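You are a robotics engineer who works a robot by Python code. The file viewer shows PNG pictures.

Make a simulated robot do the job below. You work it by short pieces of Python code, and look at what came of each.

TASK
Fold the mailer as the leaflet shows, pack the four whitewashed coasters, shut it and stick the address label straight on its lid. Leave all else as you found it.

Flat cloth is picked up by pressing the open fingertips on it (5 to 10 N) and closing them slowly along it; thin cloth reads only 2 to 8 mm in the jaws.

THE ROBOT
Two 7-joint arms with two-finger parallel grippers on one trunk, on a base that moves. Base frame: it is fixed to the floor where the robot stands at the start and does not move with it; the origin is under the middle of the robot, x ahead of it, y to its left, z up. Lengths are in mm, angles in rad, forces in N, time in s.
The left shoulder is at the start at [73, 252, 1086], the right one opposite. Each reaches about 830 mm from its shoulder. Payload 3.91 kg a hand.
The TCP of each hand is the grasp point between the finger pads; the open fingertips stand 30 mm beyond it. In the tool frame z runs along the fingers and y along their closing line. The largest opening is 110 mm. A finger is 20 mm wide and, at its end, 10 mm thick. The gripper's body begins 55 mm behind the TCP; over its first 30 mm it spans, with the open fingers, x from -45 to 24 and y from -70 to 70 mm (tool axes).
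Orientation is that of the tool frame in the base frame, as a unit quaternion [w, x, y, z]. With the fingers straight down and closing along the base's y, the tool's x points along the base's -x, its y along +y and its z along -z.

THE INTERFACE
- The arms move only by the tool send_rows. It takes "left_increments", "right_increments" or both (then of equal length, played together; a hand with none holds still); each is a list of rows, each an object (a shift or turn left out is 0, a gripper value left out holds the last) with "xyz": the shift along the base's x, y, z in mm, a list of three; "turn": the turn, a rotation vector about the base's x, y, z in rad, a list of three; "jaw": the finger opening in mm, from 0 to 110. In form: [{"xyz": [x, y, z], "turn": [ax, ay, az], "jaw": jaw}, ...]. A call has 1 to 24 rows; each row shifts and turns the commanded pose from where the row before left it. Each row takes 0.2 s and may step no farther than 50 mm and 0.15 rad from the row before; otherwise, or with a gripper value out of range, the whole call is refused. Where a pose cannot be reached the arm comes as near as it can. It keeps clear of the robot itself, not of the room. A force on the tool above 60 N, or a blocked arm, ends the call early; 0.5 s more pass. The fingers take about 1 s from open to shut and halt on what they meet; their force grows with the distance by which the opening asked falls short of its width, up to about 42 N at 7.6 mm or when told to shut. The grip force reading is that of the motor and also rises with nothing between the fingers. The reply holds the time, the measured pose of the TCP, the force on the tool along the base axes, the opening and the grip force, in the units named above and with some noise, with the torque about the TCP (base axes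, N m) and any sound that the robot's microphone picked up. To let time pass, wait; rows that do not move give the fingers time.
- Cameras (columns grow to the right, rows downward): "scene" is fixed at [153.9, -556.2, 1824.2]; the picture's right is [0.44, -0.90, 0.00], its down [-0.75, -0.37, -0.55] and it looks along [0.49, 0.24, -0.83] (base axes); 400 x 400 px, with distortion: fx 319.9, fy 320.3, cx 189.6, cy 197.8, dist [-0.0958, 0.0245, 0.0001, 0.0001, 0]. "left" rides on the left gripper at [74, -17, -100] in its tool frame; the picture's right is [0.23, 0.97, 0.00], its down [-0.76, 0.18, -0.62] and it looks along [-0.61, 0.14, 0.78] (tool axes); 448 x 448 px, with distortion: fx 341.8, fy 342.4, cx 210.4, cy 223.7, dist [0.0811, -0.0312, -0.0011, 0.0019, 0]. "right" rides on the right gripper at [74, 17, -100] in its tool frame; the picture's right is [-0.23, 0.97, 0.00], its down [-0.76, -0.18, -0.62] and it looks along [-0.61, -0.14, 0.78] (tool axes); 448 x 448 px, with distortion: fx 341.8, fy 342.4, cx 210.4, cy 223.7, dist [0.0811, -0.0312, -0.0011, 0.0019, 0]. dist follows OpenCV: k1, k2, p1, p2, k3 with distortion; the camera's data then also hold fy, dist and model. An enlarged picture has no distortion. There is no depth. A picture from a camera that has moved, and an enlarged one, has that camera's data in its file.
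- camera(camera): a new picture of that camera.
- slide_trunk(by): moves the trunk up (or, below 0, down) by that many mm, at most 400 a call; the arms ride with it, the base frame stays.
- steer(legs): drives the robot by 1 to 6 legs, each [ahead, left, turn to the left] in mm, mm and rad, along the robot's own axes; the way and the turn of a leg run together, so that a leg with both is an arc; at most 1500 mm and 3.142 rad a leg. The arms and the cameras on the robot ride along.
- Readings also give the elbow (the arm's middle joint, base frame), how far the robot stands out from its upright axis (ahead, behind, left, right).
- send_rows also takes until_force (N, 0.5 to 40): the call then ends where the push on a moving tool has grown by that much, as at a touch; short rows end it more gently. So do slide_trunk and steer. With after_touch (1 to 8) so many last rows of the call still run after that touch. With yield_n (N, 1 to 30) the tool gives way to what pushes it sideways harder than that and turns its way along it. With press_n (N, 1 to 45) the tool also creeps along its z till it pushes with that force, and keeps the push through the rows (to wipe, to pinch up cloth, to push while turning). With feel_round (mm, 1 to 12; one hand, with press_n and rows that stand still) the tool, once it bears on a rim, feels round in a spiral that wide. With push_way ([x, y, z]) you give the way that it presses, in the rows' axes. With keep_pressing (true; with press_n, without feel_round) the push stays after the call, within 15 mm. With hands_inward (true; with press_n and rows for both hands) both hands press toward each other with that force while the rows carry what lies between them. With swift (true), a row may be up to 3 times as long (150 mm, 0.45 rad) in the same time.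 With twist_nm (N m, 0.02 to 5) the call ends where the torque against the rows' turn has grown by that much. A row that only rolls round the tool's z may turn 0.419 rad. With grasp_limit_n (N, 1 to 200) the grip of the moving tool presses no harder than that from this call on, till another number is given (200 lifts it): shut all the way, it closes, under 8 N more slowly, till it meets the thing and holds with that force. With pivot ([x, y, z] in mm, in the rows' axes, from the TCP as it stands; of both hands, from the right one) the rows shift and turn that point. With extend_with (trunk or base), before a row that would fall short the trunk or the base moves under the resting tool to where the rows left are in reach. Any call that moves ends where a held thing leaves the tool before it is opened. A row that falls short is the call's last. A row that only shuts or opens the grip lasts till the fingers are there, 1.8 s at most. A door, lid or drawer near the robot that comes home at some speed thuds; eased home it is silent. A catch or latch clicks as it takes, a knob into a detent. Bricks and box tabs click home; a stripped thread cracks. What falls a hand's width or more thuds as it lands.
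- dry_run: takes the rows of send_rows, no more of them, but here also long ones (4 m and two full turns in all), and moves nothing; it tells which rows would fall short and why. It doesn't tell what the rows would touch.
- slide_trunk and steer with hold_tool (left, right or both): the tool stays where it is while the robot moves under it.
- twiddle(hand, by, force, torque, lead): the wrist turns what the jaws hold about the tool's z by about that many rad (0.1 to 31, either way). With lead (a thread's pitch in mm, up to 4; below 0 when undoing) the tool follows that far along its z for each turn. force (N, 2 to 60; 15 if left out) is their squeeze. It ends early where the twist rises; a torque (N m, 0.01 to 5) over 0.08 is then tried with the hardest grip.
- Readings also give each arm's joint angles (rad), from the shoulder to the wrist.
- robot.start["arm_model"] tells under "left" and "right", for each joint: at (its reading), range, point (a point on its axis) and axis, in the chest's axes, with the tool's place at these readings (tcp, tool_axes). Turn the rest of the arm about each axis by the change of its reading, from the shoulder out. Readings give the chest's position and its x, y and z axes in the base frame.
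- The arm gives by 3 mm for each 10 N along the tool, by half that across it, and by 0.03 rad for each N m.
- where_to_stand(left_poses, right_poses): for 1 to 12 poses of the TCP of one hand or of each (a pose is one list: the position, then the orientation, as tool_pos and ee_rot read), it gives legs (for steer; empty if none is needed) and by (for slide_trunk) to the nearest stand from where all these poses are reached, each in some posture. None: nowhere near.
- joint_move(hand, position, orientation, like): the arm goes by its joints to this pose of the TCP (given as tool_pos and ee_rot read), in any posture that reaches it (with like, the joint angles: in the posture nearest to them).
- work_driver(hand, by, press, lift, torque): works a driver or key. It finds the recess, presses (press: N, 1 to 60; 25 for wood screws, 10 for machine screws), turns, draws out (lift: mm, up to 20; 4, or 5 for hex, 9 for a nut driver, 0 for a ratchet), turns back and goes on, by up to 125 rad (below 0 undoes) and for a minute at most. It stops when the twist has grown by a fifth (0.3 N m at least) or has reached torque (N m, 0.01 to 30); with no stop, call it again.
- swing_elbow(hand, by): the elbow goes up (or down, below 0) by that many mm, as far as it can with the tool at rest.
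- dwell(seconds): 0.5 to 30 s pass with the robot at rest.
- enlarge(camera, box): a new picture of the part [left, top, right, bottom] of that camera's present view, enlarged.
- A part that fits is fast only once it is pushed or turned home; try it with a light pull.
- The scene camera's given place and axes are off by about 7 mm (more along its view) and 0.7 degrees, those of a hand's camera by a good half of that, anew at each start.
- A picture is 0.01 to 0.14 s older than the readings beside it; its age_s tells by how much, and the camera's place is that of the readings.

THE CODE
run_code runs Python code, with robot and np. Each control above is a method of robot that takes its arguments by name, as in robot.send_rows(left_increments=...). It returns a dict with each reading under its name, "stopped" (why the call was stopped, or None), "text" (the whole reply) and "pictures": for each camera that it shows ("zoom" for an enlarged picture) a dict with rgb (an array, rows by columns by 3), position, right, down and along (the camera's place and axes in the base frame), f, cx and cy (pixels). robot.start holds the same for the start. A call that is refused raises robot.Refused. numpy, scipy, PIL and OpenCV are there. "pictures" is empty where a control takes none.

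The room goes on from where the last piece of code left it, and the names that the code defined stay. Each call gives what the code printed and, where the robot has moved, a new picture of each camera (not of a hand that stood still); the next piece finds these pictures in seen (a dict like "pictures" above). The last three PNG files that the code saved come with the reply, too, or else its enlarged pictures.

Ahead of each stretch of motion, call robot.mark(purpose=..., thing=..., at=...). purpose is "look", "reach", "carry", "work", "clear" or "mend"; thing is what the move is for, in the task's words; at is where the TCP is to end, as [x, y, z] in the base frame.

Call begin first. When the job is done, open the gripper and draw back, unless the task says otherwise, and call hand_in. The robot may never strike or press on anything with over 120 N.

Request:
begin()

```text
The code runs in /workdir/runs/start0.
t: 0.0
left_tool_pos: [468.4, 61.9, 1161.7]
left_ee_rot: [0.0, 0.0, 1.0, 0.0]
left_contact_force: [0.4, -0.2, 0.5]
left_moment: [0.04, -0.01, -0.03]
left_gripper_width: 110.0
left_finger_force: 0.1
left_joint angles: [2.47, 0.293, -1.243, 1.489, -1.225, 2.011, -1.81]
left_elbow: [374.9, 320.0, 1209.3]
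right_tool_pos: [339.0, -268.3, 1139.6]
right_ee_rot: [0.001, 0.0, 1.0, -0.001]
right_contact_force: [0.4, 0.4, -0.5]
right_moment: [-0.01, 0.02, 0.01]
right_gripper_width: 109.8
right_finger_force: 0.1
right_joint angles: [0.415, 2.288, 0.698, 2.138, 2.431, -1.546, 0.866]
right_elbow: [124.2, -488.8, 1315.7]
trunk travel left (down, up): [-350.0, 164.0]
robot x, y, heading: [3.3, -0.2, -0.001]
stands out: [513.0, 306.0, 395.0, 569.0]
chest position: [56.1, -0.7, 1095.3]
chest axes: [[0.8595, 0.0, -0.5112], [0.0, 1.0, 0.0], [0.5112, 0.0, 0.8595]]
at 0 s; pictures: scene, right, left
```

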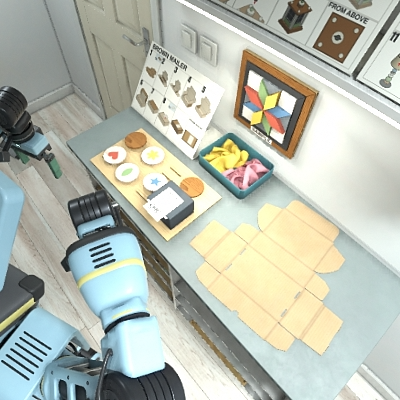

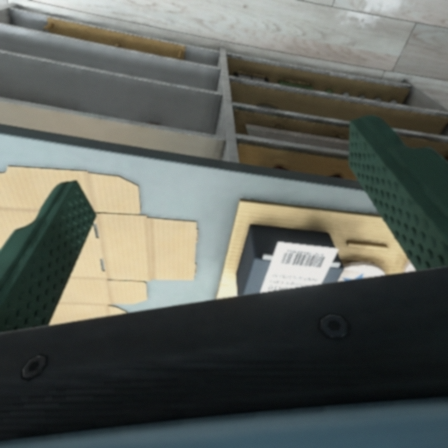

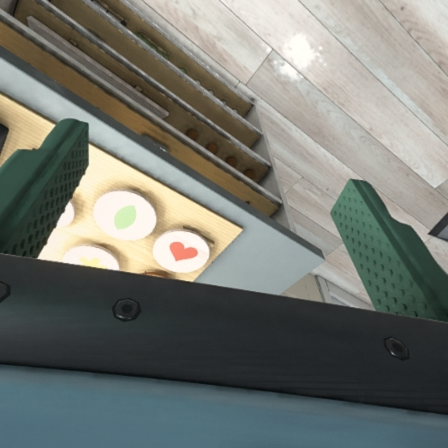

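```python
from PIL import Image
import cv2, json
def save(p,name,s=1):
    im=Image.fromarray(np.asarray(p['rgb']).astype(np.uint8))
    if s!=1: im=im.resize((int(im.width*s),int(im.height*s)),Image.LANCZOS)
    im.save(name)
print(robot.start.keys())
print(json.dumps(robot.start['arm_model'],default=lambda o:np.asarray(o).tolist()))
for k,p in robot.start['pictures'].items():
    print(k,{a:b for a,b in p.items() if a!='rgb'})
Z={}
for n,b in dict(leaf=[125,35,235,165],box=[180,185,360,365],tray=[85,115,225,255]).items():
    r=robot.enlarge(camera='scene',box=b); Z[n]=r['pictures']['zoom']; print(r['text']); print(Z[n]['rgb'].shape)
    save(Z[n],n+'.png',2)
```

```text
dict_keys(['stopped', 'text', 't', 'left_tool_pos', 'left_ee_rot', 'left_contact_force', 'left_moment', 'left_gripper_width', 'left_finger_force', 'left_joint angles', 'left_elbow', 'right_tool_pos', 'right_ee_rot', 'right_contact_force', 'right_moment', 'right_gripper_width', 'right_finger_force', 'right_joint angles', 'right_elbow', 'trunk travel left (down, up)', 'robot x, y, heading', 'stands out', 'chest position', 'chest axes', 'pictures', 'arm_model'])
{"left": {"at": [2.46999, 0.29409, -1.24233, 1.48911, -1.22609, 2.00992, -1.80973], "range": [[-1.15192, 2.96706], [-0.40143, 2.56563], [-2.56563, 2.56563], [0.03491, 2.51327], [-2.86234, 2.86234], [-2.00713, 2.00713], [-3.00197, 3.00197]], "point": [[20.0, 182.0, 0.0], [20.0, 252.0, 0.0], [79.5, 280.9, 74.8], [215.7, 321.3, 261.8], [230.5, 245.7, 329.9], [223.6, 62.0, 429.2], [251.7, 62.0, 381.9]], "axis": [[0.0, -1.0, 0.0], [-0.7828, 0.0, 0.6222], [-0.5955, -0.2898, -0.7492], [0.7991, -0.3087, -0.5158], [0.0329, 0.8792, -0.4752], [0.835, 0.2371, 0.4966], [-0.5112, 0.0001, 0.8595]], "slides": [false, false, false, false, false, false, false], "tcp":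 [320.8, 62.0, 265.9], "tool_axes": [[-0.8595, -0.0005, -0.5112], [-0.0004, 1.0, -0.0004], [0.5112, -0.0001, -0.8595]]}, "right": {"at": [0.41556, 2.28795, 0.69813, 2.13838, 2.43194, -1.54706, 0.86586], "range": [[-1.15192, 2.96706], [-0.40143, 2.56563], [-2.56563, 2.56563], [0.03491, 2.51327], [-2.86234, 2.86234], [-2.00713, 2.00713], [-3.00197, 3.00197]], "point": [[20.0, -182.0, 0.0], [20.0, -252.0, 0.0], [-6.5, -327.2, 60.0], [-53.1, -490.1, 222.7], [4.2, -427.5, 280.6], [123.0, -268.5, 345.6], [151.2, -268.5, 298.4]], "axis": [[0.0, -1.0, 0.0], [-0.9149, 0.0, -0.4037], [-0.2653, -0.7537, 0.6013], [-0.8211, 0.5035, 0.2687], [0.5687, 0.7614, 0.3111], [0.6541, -0.648, 0.3901], [0.512, -0.0003, -0.859]], "slides": [false, false, false, false, false, false, false], "tcp": [220.3, -268.5, 182.4], "tool_axes": [[-0.859, 0.0001, -0.512], [0.0002, 1.0, -0.0002], [0.512, -0.0003, -0.859]]}}
scene {'position': array([ 153.9, -556.2, 1824.2]), 'right': array([ 0.4424, -0.8968,  0.    ]), 'down': array([-0.7482, -0.369 , -0.5514]), 'along': array([ 0.4945,  0.2439, -0.8342]), 'f': 319.9, 'cx': 189.6, 'cy': 197.8, 'fy': 320.3, 'dist': array([-0.0958,  0.0245,  0.0001,  0.0001,  0.    ]), 'model': 'radial', 'age_s': 0.096}
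right {'position': array([ 264.5, -251.4, 1240.6]), 'right': array([0.2257, 0.9742, 0.    ]), 'down': array([ 0.7608, -0.1763,  0.6247]), 'along': array([ 0.6085, -0.141 , -0.7809]), 'f': 341.8, 'cx': 210.4, 'cy': 223.7, 'fy': 342.4, 'dist': array([ 0.0811, -0.0312, -0.0011,  0.0019,  0.    ]), 'model': 'radial', 'age_s': 0.072}
left {'position': array([ 396.2,   43.7, 1260.4]), 'right': array([-0.2285,  0.9735,  0.0015]), 'down': array([0.7608, 0.1777, 0.6242]), 'along': array([ 0.6073,  0.1438, -0.7813]), 'f': 341.8, 'cx': 210.4, 'cy': 223.7, 'fy': 342.4, 'dist': array([ 0.0811, -0.0312, -0.0011,  0.0019,  0.    ]), 'model': 'radial', 'age_s': 0.074}
2.97 times; it has an f, cx and cy of its own
(400, 400, 3)
2.12 times; it has an f, cx and cy of its own
(400, 400, 3)
2.82 times; it has an f, cx and cy of its own
(400, 400, 3)
at 0 s; pictures: leaf.png, box.png, tray.png
```

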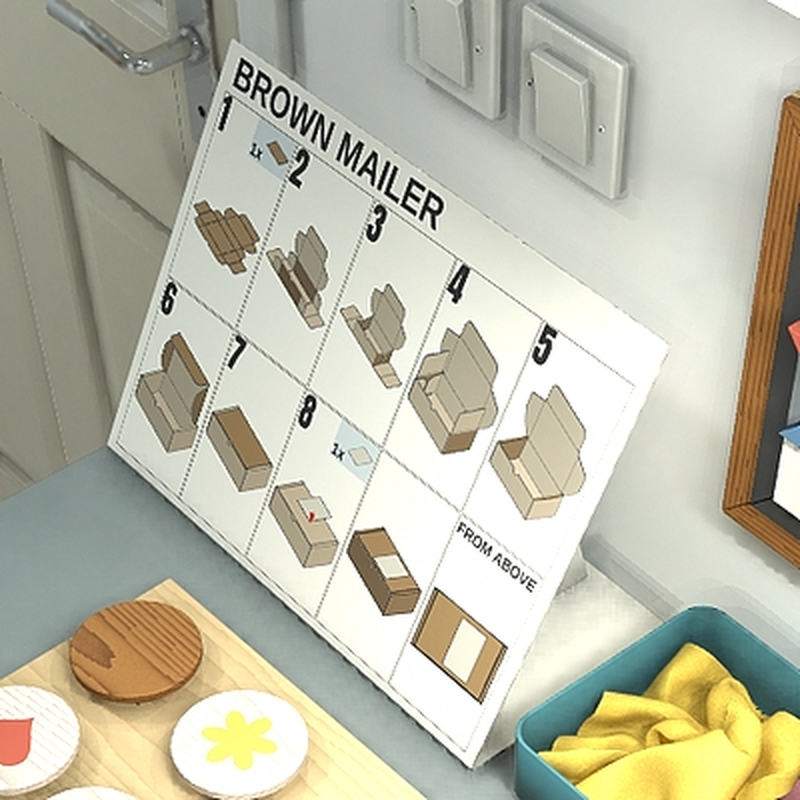

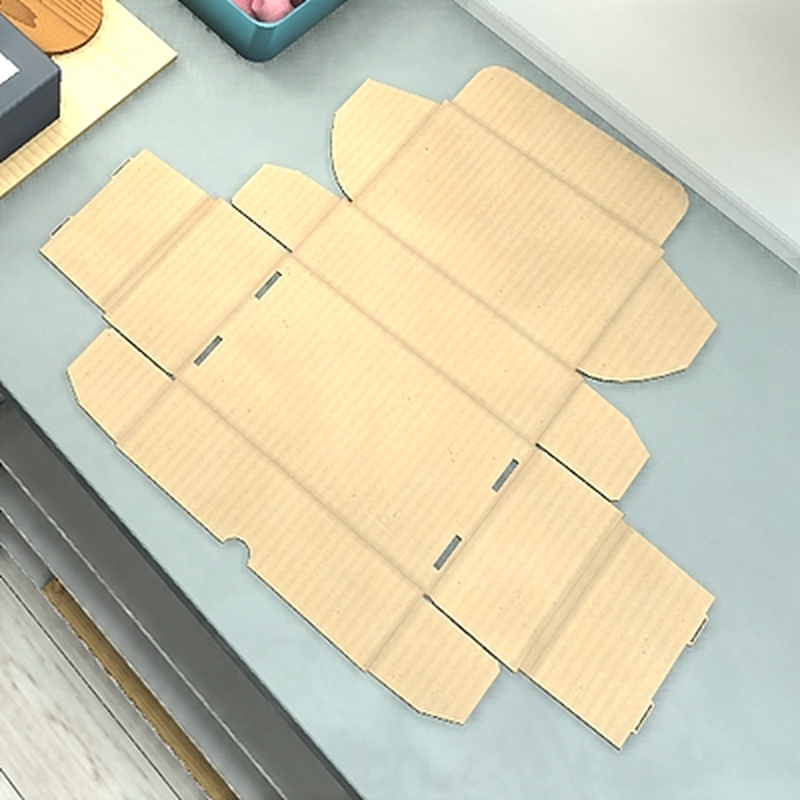

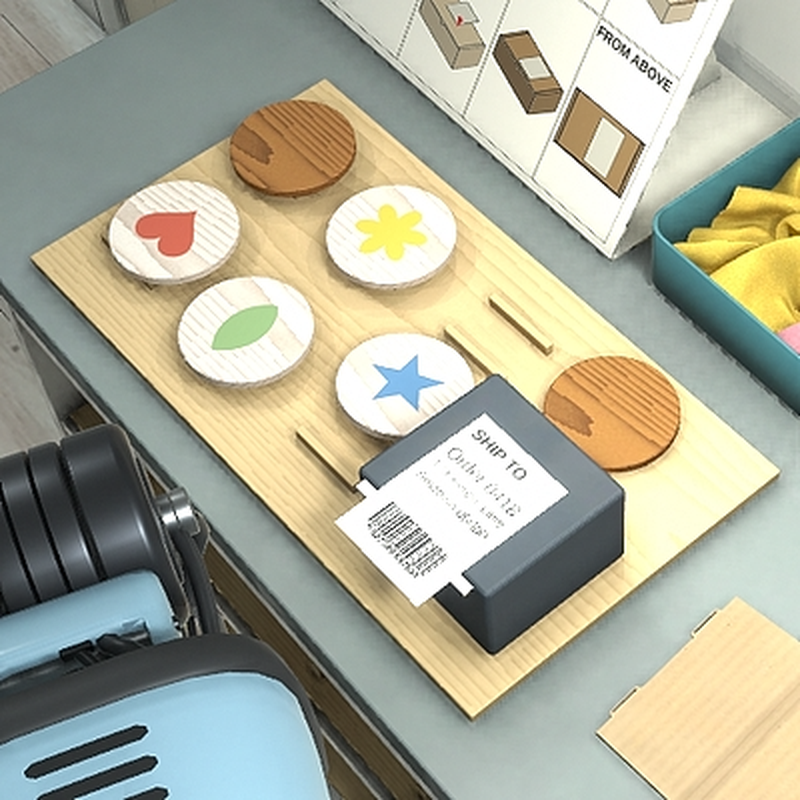

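```python
ims=[]
for n,b in dict(l1=[140,50,185,95],l2=[160,62,215,117],l3=[132,78,182,128],l4=[160,100,210,150]).items():
    r=robot.enlarge(camera='scene',box=b); Z[n]=r['pictures']['zoom']; print(r['text'])
    ims.append(np.array(Image.fromarray(Z[n]['rgb']).resize((800,800),Image.LANCZOS)))
Image.fromarray(np.hstack(ims[:2])).save('a.png');Image.fromarray(np.hstack(ims[2:])).save('b.png')
```

```text
8.45 times; it has an f, cx and cy of its own
7.03 times; it has an f, cx and cy of its own
7.76 times; it has an f, cx and cy of its own
7.87 times; it has an f, cx and cy of its own
at 0 s; pictures: a.png, b.png
```

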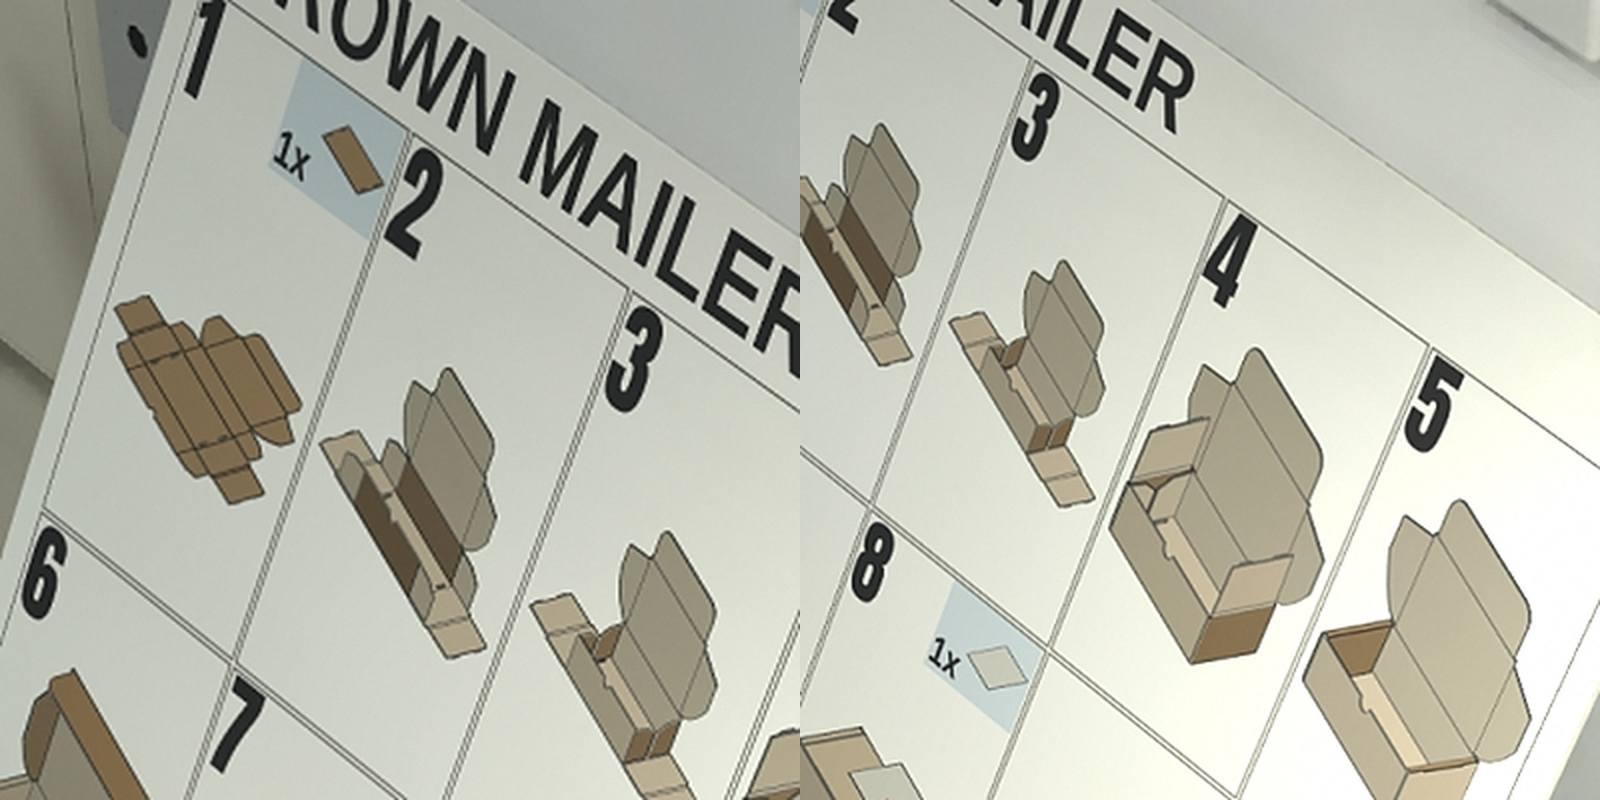

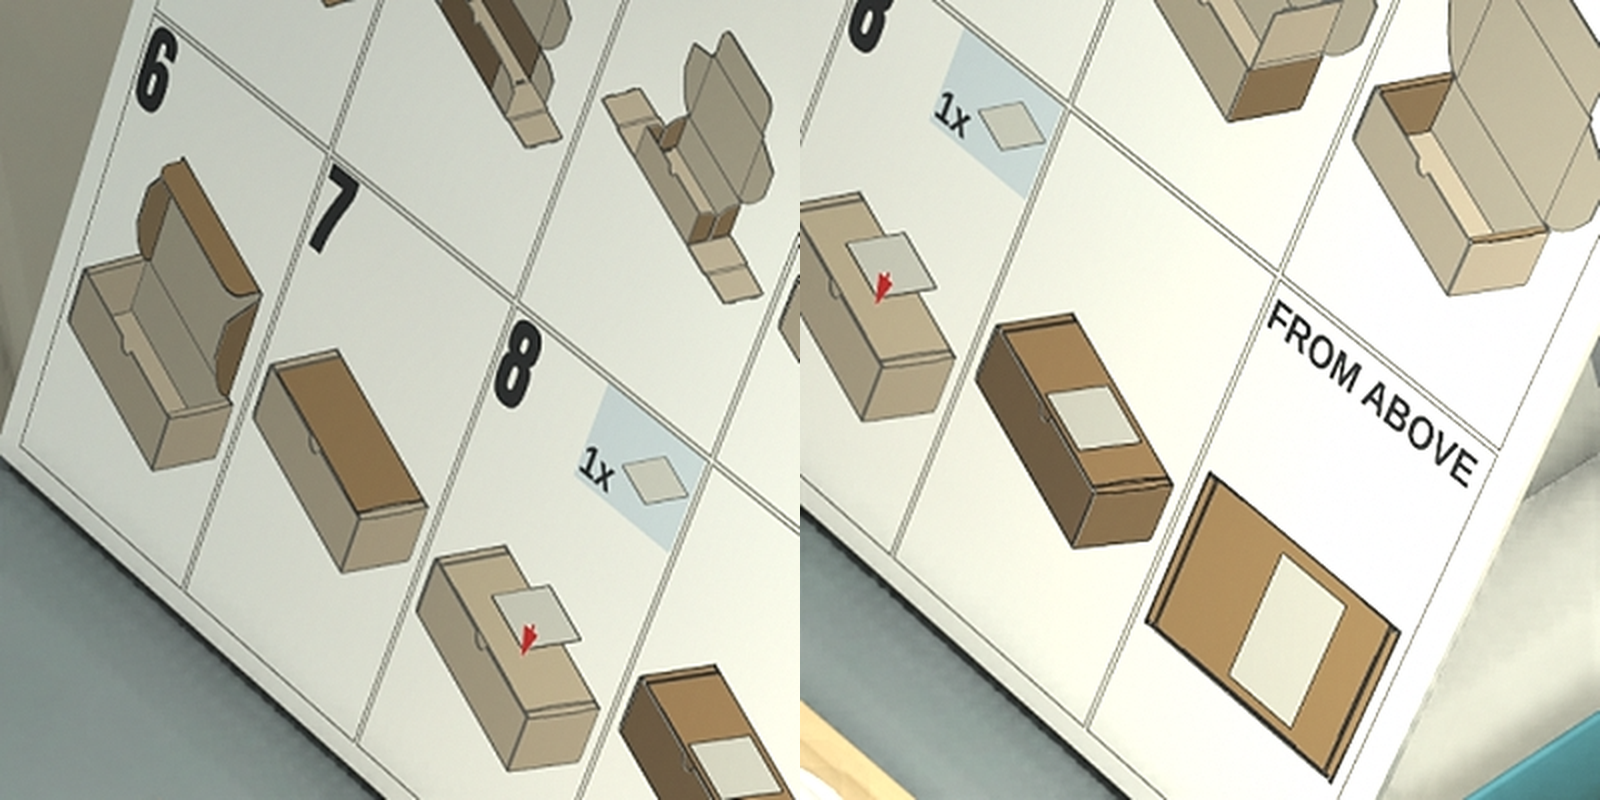

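```python
from scipy.spatial.transform import Rotation as Rot
def camaxes(p):
    R=np.array([p['right'],p['down'],p['along']],float)
    return R
def ray(p,u,v):
    fy=p.get('fy',p['f'])
    if p.get('dist') is not None and np.any(p.get('dist')):
        K=np.array([[p['f'],0,p['cx']],[0,fy,p['cy']],[0,0,1]])
        x,y=cv2.undistortPoints(np.array([[[u,v]]],float),K,np.array(p['dist'],float)).ravel()
    else: x,y=(u-p['cx'])/p['f'],(v-p['cy'])/fy
    d=camaxes(p).T@np.array([x,y,1]); return np.array(p['position'],float),d/np.linalg.norm(d)
def onz(p,u,v,z):
    o,d=ray(p,u,v); return o+d*(z-o[2])/d[2]
def onplane(p,u,v,p0,n):
    o,d=ray(p,u,v); n=np.array(n,float); return o+d*((np.array(p0)-o)@n)/(d@n)
def proj(p,P):
    P=np.atleast_2d(P).astype(float); c=(P-p['position'])@np.linalg.inv(camaxes(p).T).T
    x=c[:,0]/c[:,2];y=c[:,1]/c[:,2]
    if p.get('dist') is not None:
        k1,k2,p1,p2,k3=p['dist']; r2=x*x+y*y; f=1+k1*r2+k2*r2*r2+k3*r2**3
        x,y=x*f+2*p1*x*y+p2*(r2+2*x*x), y*f+p1*(r2+2*y*y)+2*p2*x*y
    return np.stack([x*p['f']+p['cx'],y*p.get('fy',p['f'])+p['cy']],1)
def tri(*obs):
    A=np.zeros((3,3));b=np.zeros(3);rs=[]
    for p,u,v in obs:
        o,d=ray(p,u,v);M=np.eye(3)-np.outer(d,d);A+=M;b+=M@o;rs.append((o,M))
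    X=np.linalg.solve(A,b);return X,[round(float(np.linalg.norm(M@(X-o))),1) for o,M in rs]
def ortho(p,z,x0,x1,y0,y1,s=1.5,grid=50):
    # picture: up = +x, left=+y
    xs=x1-np.arange(int((x1-x0)*s))/s; ys=y1-np.arange(int((y1-y0)*s))/s
    X,Y=np.meshgrid(xs,ys,indexing='ij')
    uv=proj(p,np.stack([X.ravel(),Y.ravel(),np.full(X.size,z)],1)).astype(np.float32).reshape(*X.shape,2)
    im=cv2.remap(np.ascontiguousarray(p['rgb']),uv[...,0],uv[...,1],cv2.INTER_CUBIC)
    if grid:
        for x in range(int(np.ceil(x0/grid)*grid),int(x1),grid):
            r=int((x1-x)*s); cv2.line(im,(0,r),(12,r),(255,0,0),1); cv2.putText(im,str(x),(14,r+4),0,0.4,(255,0,0),1)
            for y in range(int(np.ceil(y0/grid)*grid),int(y1),grid):
                c=int((y1-y)*s); cv2.drawMarker(im,(c,r),(255,0,0),cv2.MARKER_CROSS,5,1)
        for y in range(int(np.ceil(y0/grid)*grid),int(y1),grid):
            c=int((y1-y)*s); cv2.putText(im,str(y),(c-14,12),0,0.4,(255,0,0),1)
    return im
def zoom(cam,box,name=None,s=2):
    p=robot.enlarge(camera=cam,box=[int(b) for b in box])['pictures']['zoom']
    if name: save(p,name,s)
    return p
Z['r1']=zoom('right',[0,130,220,350],'r1.png')
Z['r2']=zoom('right',[210,140,420,350],'r2.png')
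Z['ll']=zoom('left',[40,100,260,320],'ll.png')
print({k:v for k,v in Z['r1'].items() if k!='rgb'})
```

```text
{'position': array([ 264.5, -251.4, 1240.6]), 'right': array([0.2257, 0.9742, 0.    ]), 'down': array([ 0.7608, -0.1763,  0.6247]), 'along': array([ 0.6085, -0.141 , -0.7809]), 'f': 703.2, 'cx': 425.8, 'cy': 190.9, 'age_s': 0.072}
at 0 s; pictures: r1.png, r2.png, ll.png
```

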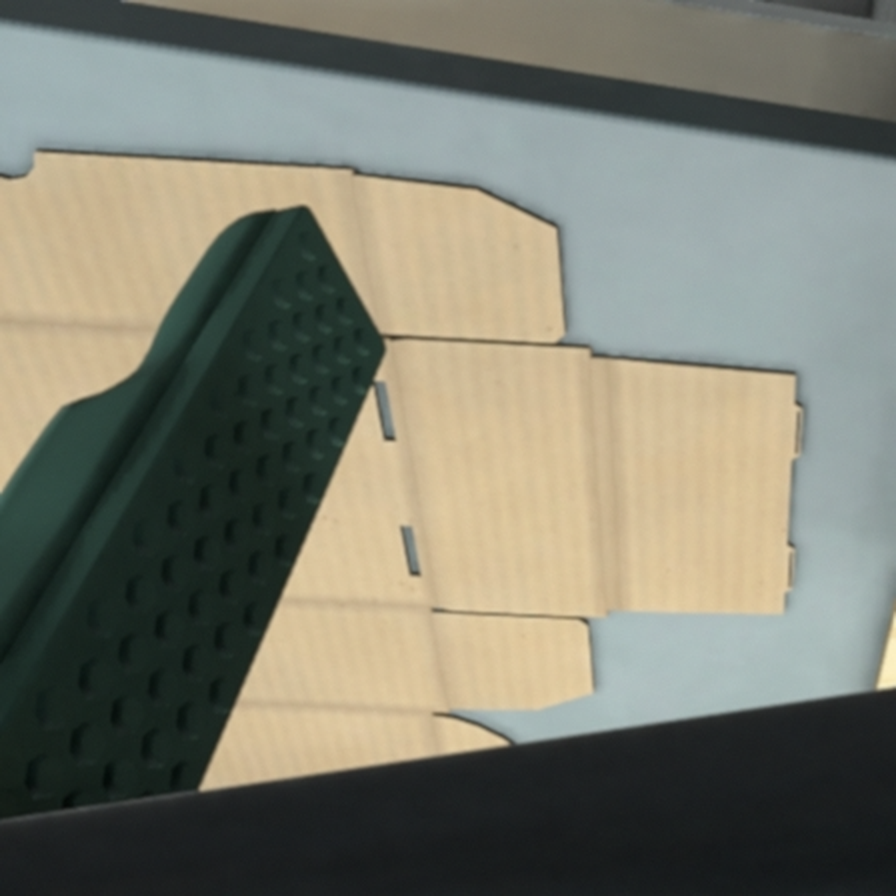

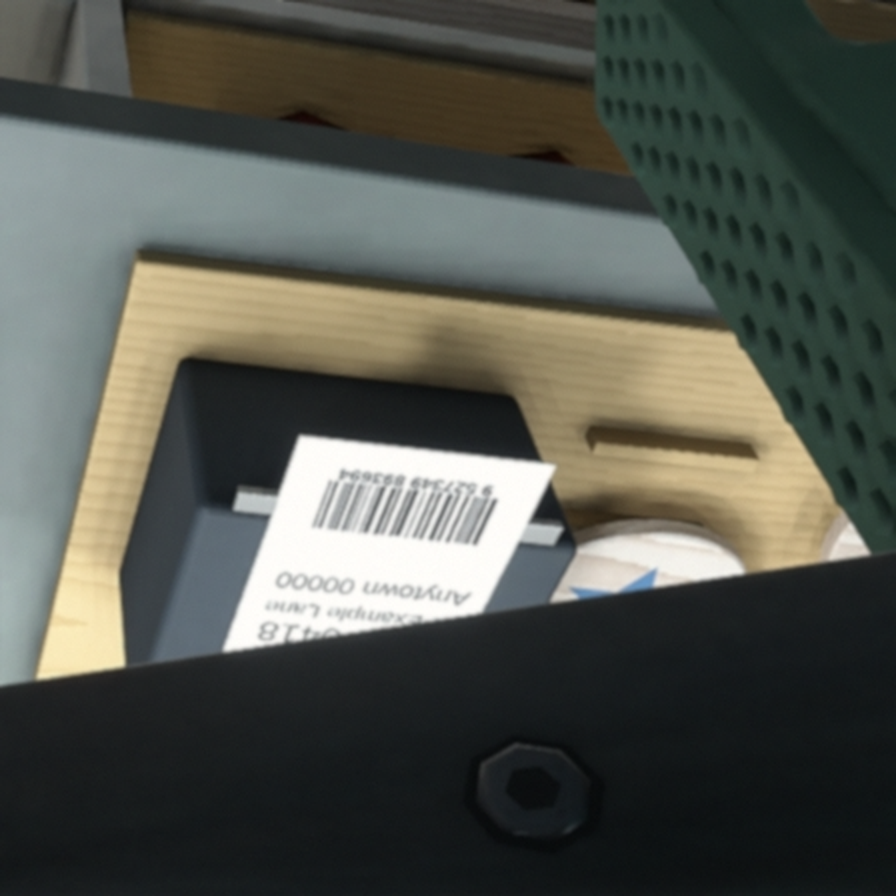

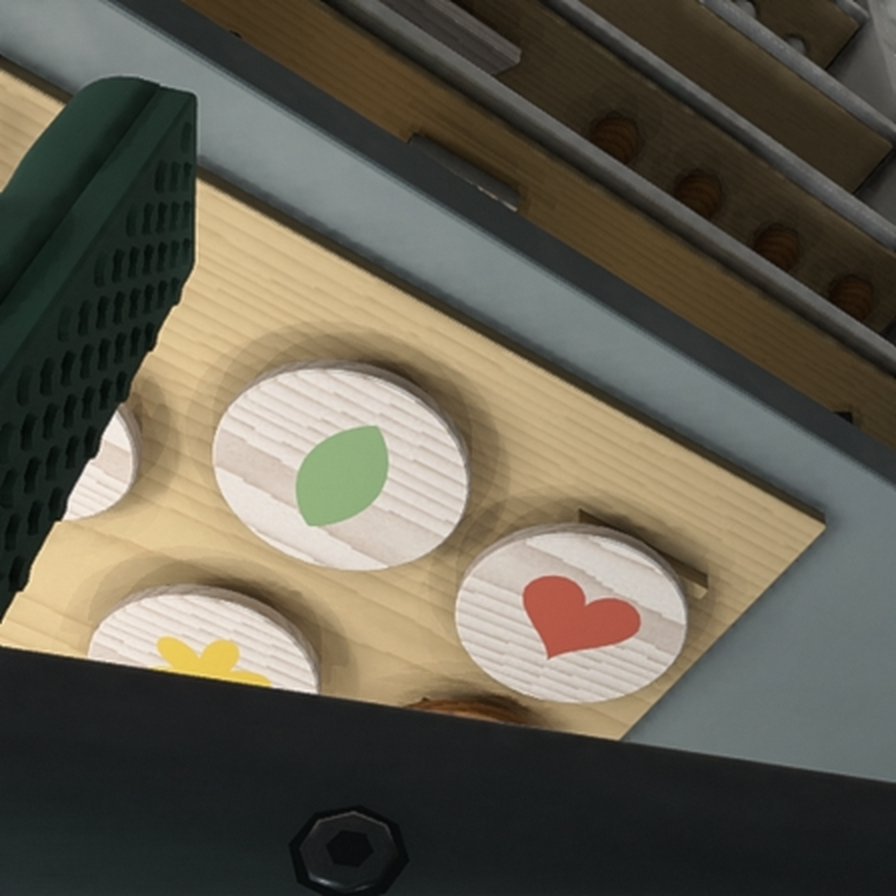

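```python
def h(u,v): return (u/2-0.25,v/2-0.25)
pairs={'innerL front corner':((Z['box'],*h(39,251)),(Z['r1'],*h(796,375))),
'innerL back corner':((Z['box'],*h(145,149)),(Z['r1'],*h(784,613))),
'slot1':((Z['box'],*h(208,350)),(Z['r1'],*h(385,411))),
'slot2':((Z['box'],*h(268,285)),(Z['r1'],*h(411,551))),
'notch':((Z['box'],*h(224,541)),(Z['r1'],*h(35,152))),
'board FR':((Z['tray'],*h(471,716)),(Z['r2'],*h(140,260))),
'label FR':((Z['tray'],*h(418,606)),(Z['r2'],*h(300,435))),
'label FL':((Z['tray'],*h(334,520)),(Z['r2'],*h(555,465))),
'board FL':((Z['tray'],*h(31,258)),(Z['ll'],*h(824,521))),
'heart tip':((Z['tray'],*h(195,211)),(Z['ll'],*h(548,659))),
'leaf tip':((Z['tray'],*h(212,344)),(Z['ll'],*h(377,426))),
'leaf tip2':((Z['tray'],*h(278,309)),(Z['ll'],*h(309,526))),
}
for k,o in pairs.items():
    X,e=tri(*o); print(k,X.round(1),e)
```

```text
innerL front corner [ 575.1 -345.6  830.1] [1.2, 1.2]
innerL back corner [ 699.2 -383.5  830.5] [1.8, 1.8]
slot1 [ 556.  -500.2  832.5] [0.2, 0.2]
slot2 [ 627.3 -521.9  832.5] [0.7, 0.7]
notch [ 428.3 -564.8  832.4] [0.7, 0.7]
board FR [ 550.8 -273.4  831.7] [0.8, 0.8]
label FR [ 567.3 -234.4  911.9] [1.6, 1.6]
label FL [ 594.9 -161.3  914.2] [1.6, 1.6]
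board FL [721.2 173.2 841.3] [1.7, 1.7]
heart tip [796.6  79.7 862.6] [0.8, 0.8]
leaf tip [700.1   3.3 862.6] [2.4, 2.4]
leaf tip2 [749.9 -17.6 860. ] [0.3, 0.3]
at 0 s; pictures: none, as the robot has not moved
```

```python
Z['all']=zoom('scene',[50,30,400,380])
Image.fromarray(ortho(Z['all'],831,100,1150,-1150,400,0.9,100)).save('a.png')
Image.fromarray(ortho(Z['box'],832,300,900,-980,-300,1.8,50)).save('b.png')
```

```text
at 0 s; pictures: a.png, b.png
```

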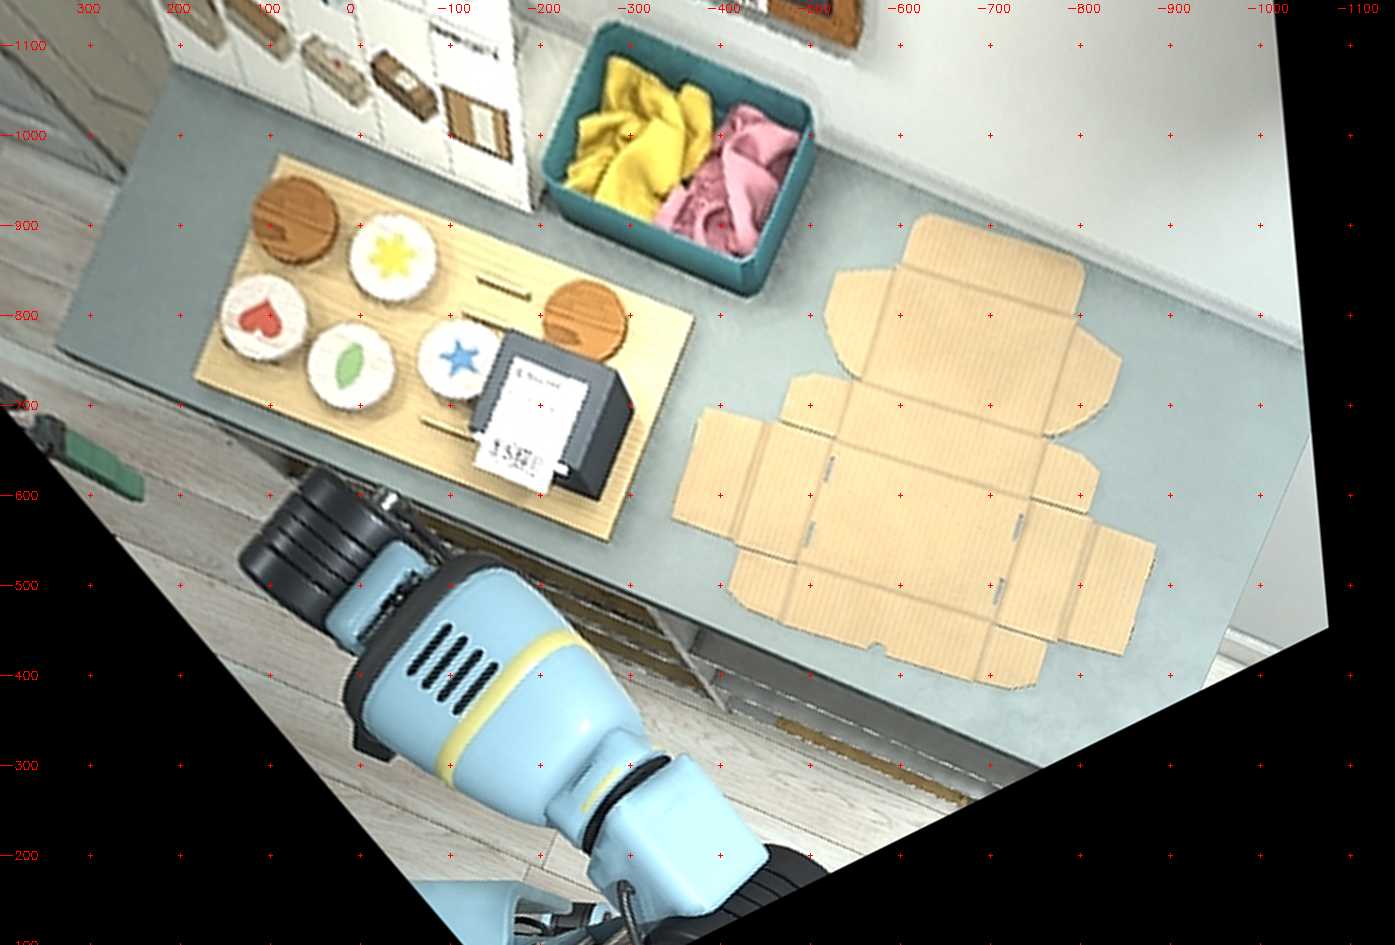

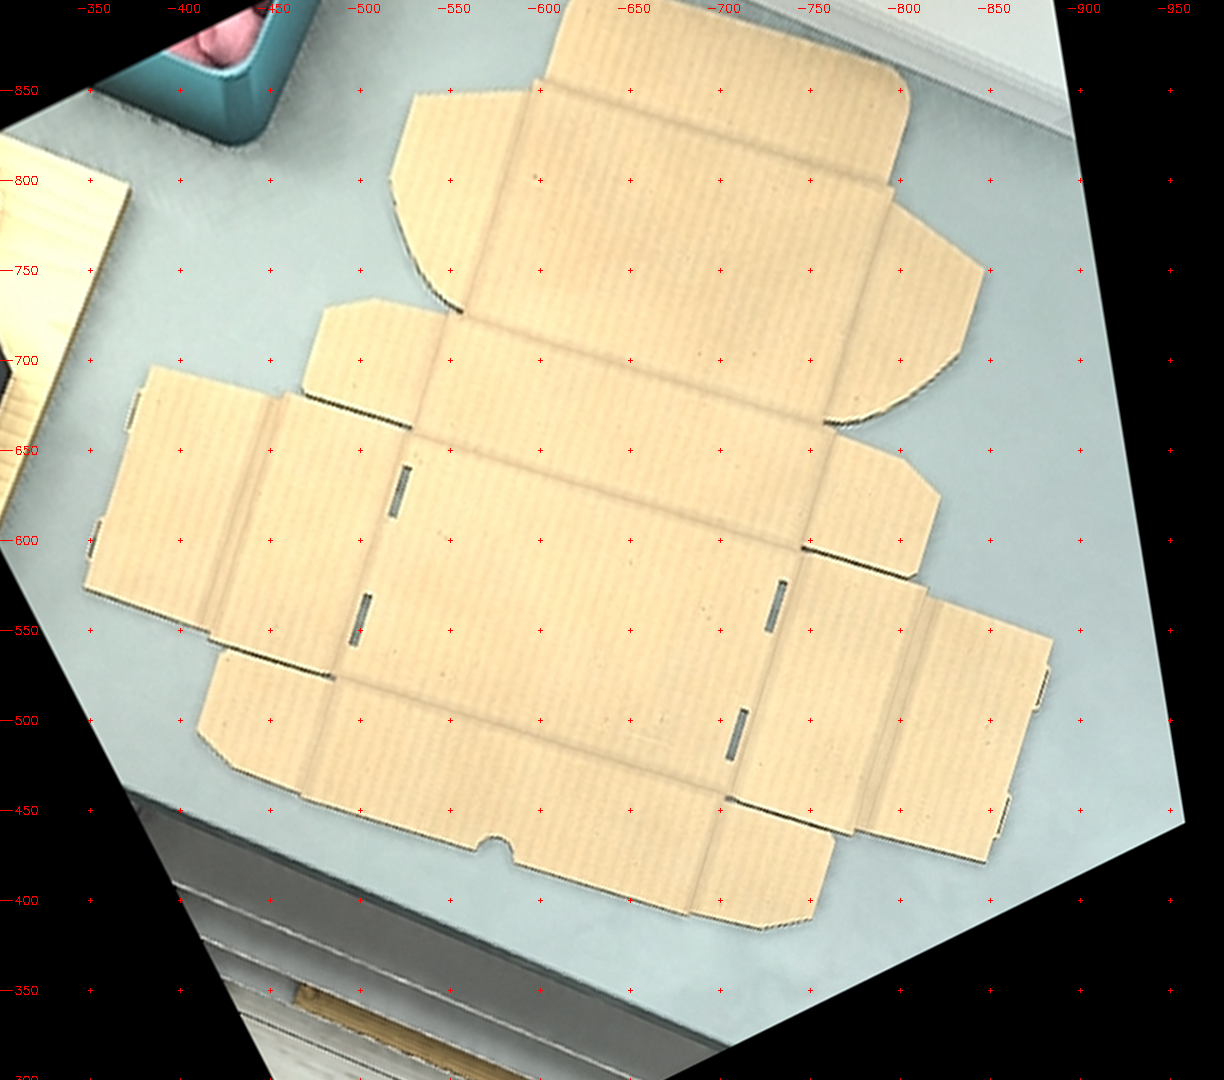

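```python
class Fr:
    def __init__(s,o,ang):
        s.o=np.array(o,float); s.a=ang; s.R=Rot.from_rotvec([0,0,ang]).as_matrix()
    def w(s,p): return np.asarray(p,float)@s.R.T+s.o
    def l(s,P): return (np.asarray(P,float)-s.o)@s.R
    def d(s,v): return np.asarray(v,float)@s.R.T
B=Fr([560,-616,830],np.radians(-17))
def orthoF(ps,F,z,x0,x1,y0,y1,s=2,grid=20,lab=True):
    if isinstance(ps,dict): ps=[ps]
    xs=x1-np.arange(int((x1-x0)*s))/s; ys=y1-np.arange(int((y1-y0)*s))/s
    X,Y=np.meshgrid(xs,ys,indexing='ij')
    P=F.w(np.stack([X.ravel(),Y.ravel(),np.full(X.size,z)],1))
    out=np.zeros((*X.shape,3),np.uint8)
    for p in ps:
        uv=proj(p,P).astype(np.float32).reshape(*X.shape,2)
        im=cv2.remap(np.ascontiguousarray(p['rgb']),uv[...,0],uv[...,1],cv2.INTER_CUBIC)
        H,W=p['rgb'].shape[:2]
        m=(uv[...,0]>1)&(uv[...,0]<W-2)&(uv[...,1]>1)&(uv[...,1]<H-2)
        out[m]=im[m]
    im=out
    if grid:
        for x in range(int(np.ceil(x0/grid)*grid),int(x1)+1,grid):
            r=int((x1-x)*s); cv2.putText(im,str(x),(2,r+4),0,0.4,(255,0,0),1)
            for y in range(int(np.ceil(y0/grid)*grid),int(y1)+1,grid):
                c=int((y1-y)*s); cv2.drawMarker(im,(c,r),(255,0,0),cv2.MARKER_CROSS,3,1)
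        for y in range(int(np.ceil(y0/grid)*grid),int(y1)+1,grid):
            c=int((y1-y)*s); cv2.putText(im,str(y),(c-14,12),0,0.35,(255,0,0),1)
    return im
tiles=[zoom('scene',[x,y,x+70,y+70]) for x in range(170,360,60) for y in range(180,370,60) if x+70<=400 and y+70<=400]
Image.fromarray(orthoF([Z['all'],Z['box']]+tiles,B,2,-200,400,-340,340,2.2,20)).save('a.png')
```

```text
at 0 s; pictures: a.png
```

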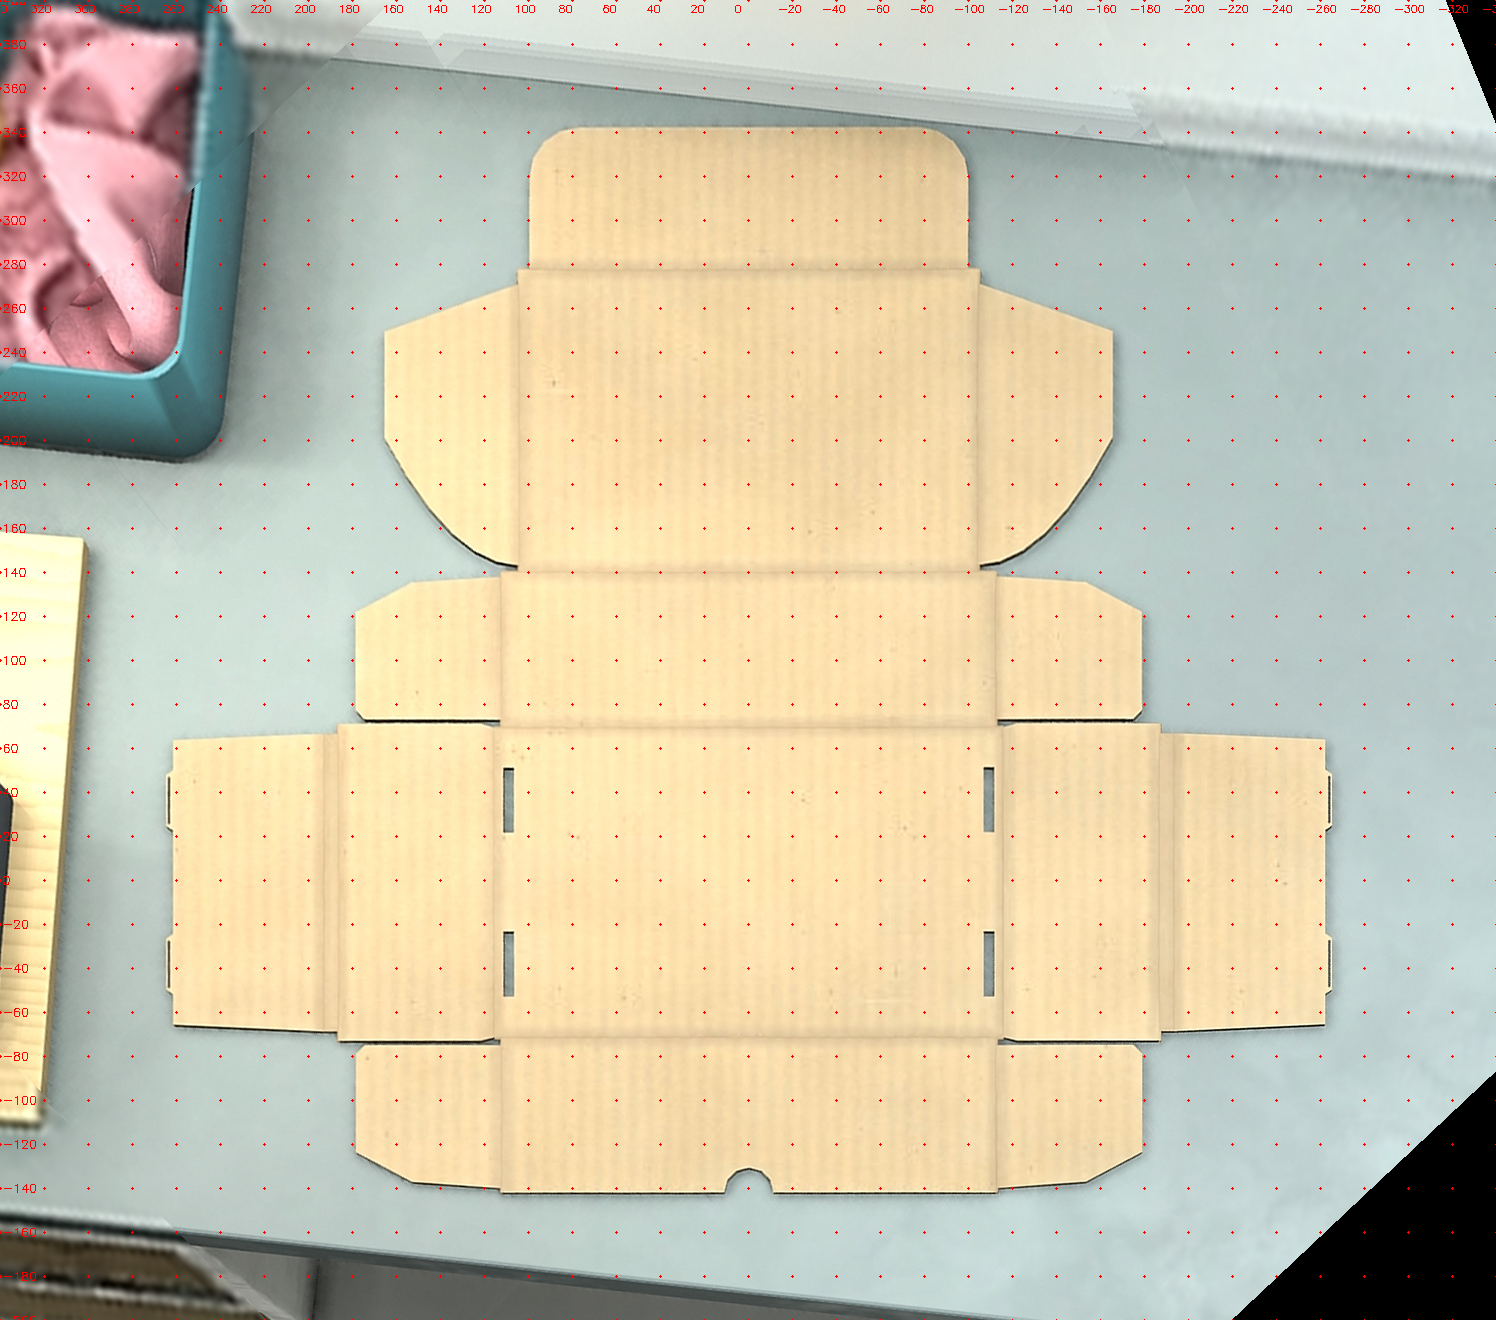

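```python
Z['g']=zoom('scene',[0,80,100,190],'a.png')
p1=zoom('left',[300,160,448,320]);p2=zoom('left',[0,100,140,260])
Image.fromarray(np.hstack([p2['rgb'],p1['rgb']])).resize((1600,800),Image.LANCZOS).save('b.png')
p3=zoom('right',[150,205,215,290]);p4=zoom('right',[90,160,165,235])
Image.fromarray(np.hstack([p4['rgb'],p3['rgb']])).resize((1600,800),Image.LANCZOS).save('c.png')
print([m for m in dir(robot) if not m.startswith('_')])
```

```text
['Refused', 'start']
at 0 s; pictures: a.png, b.png, c.png
```

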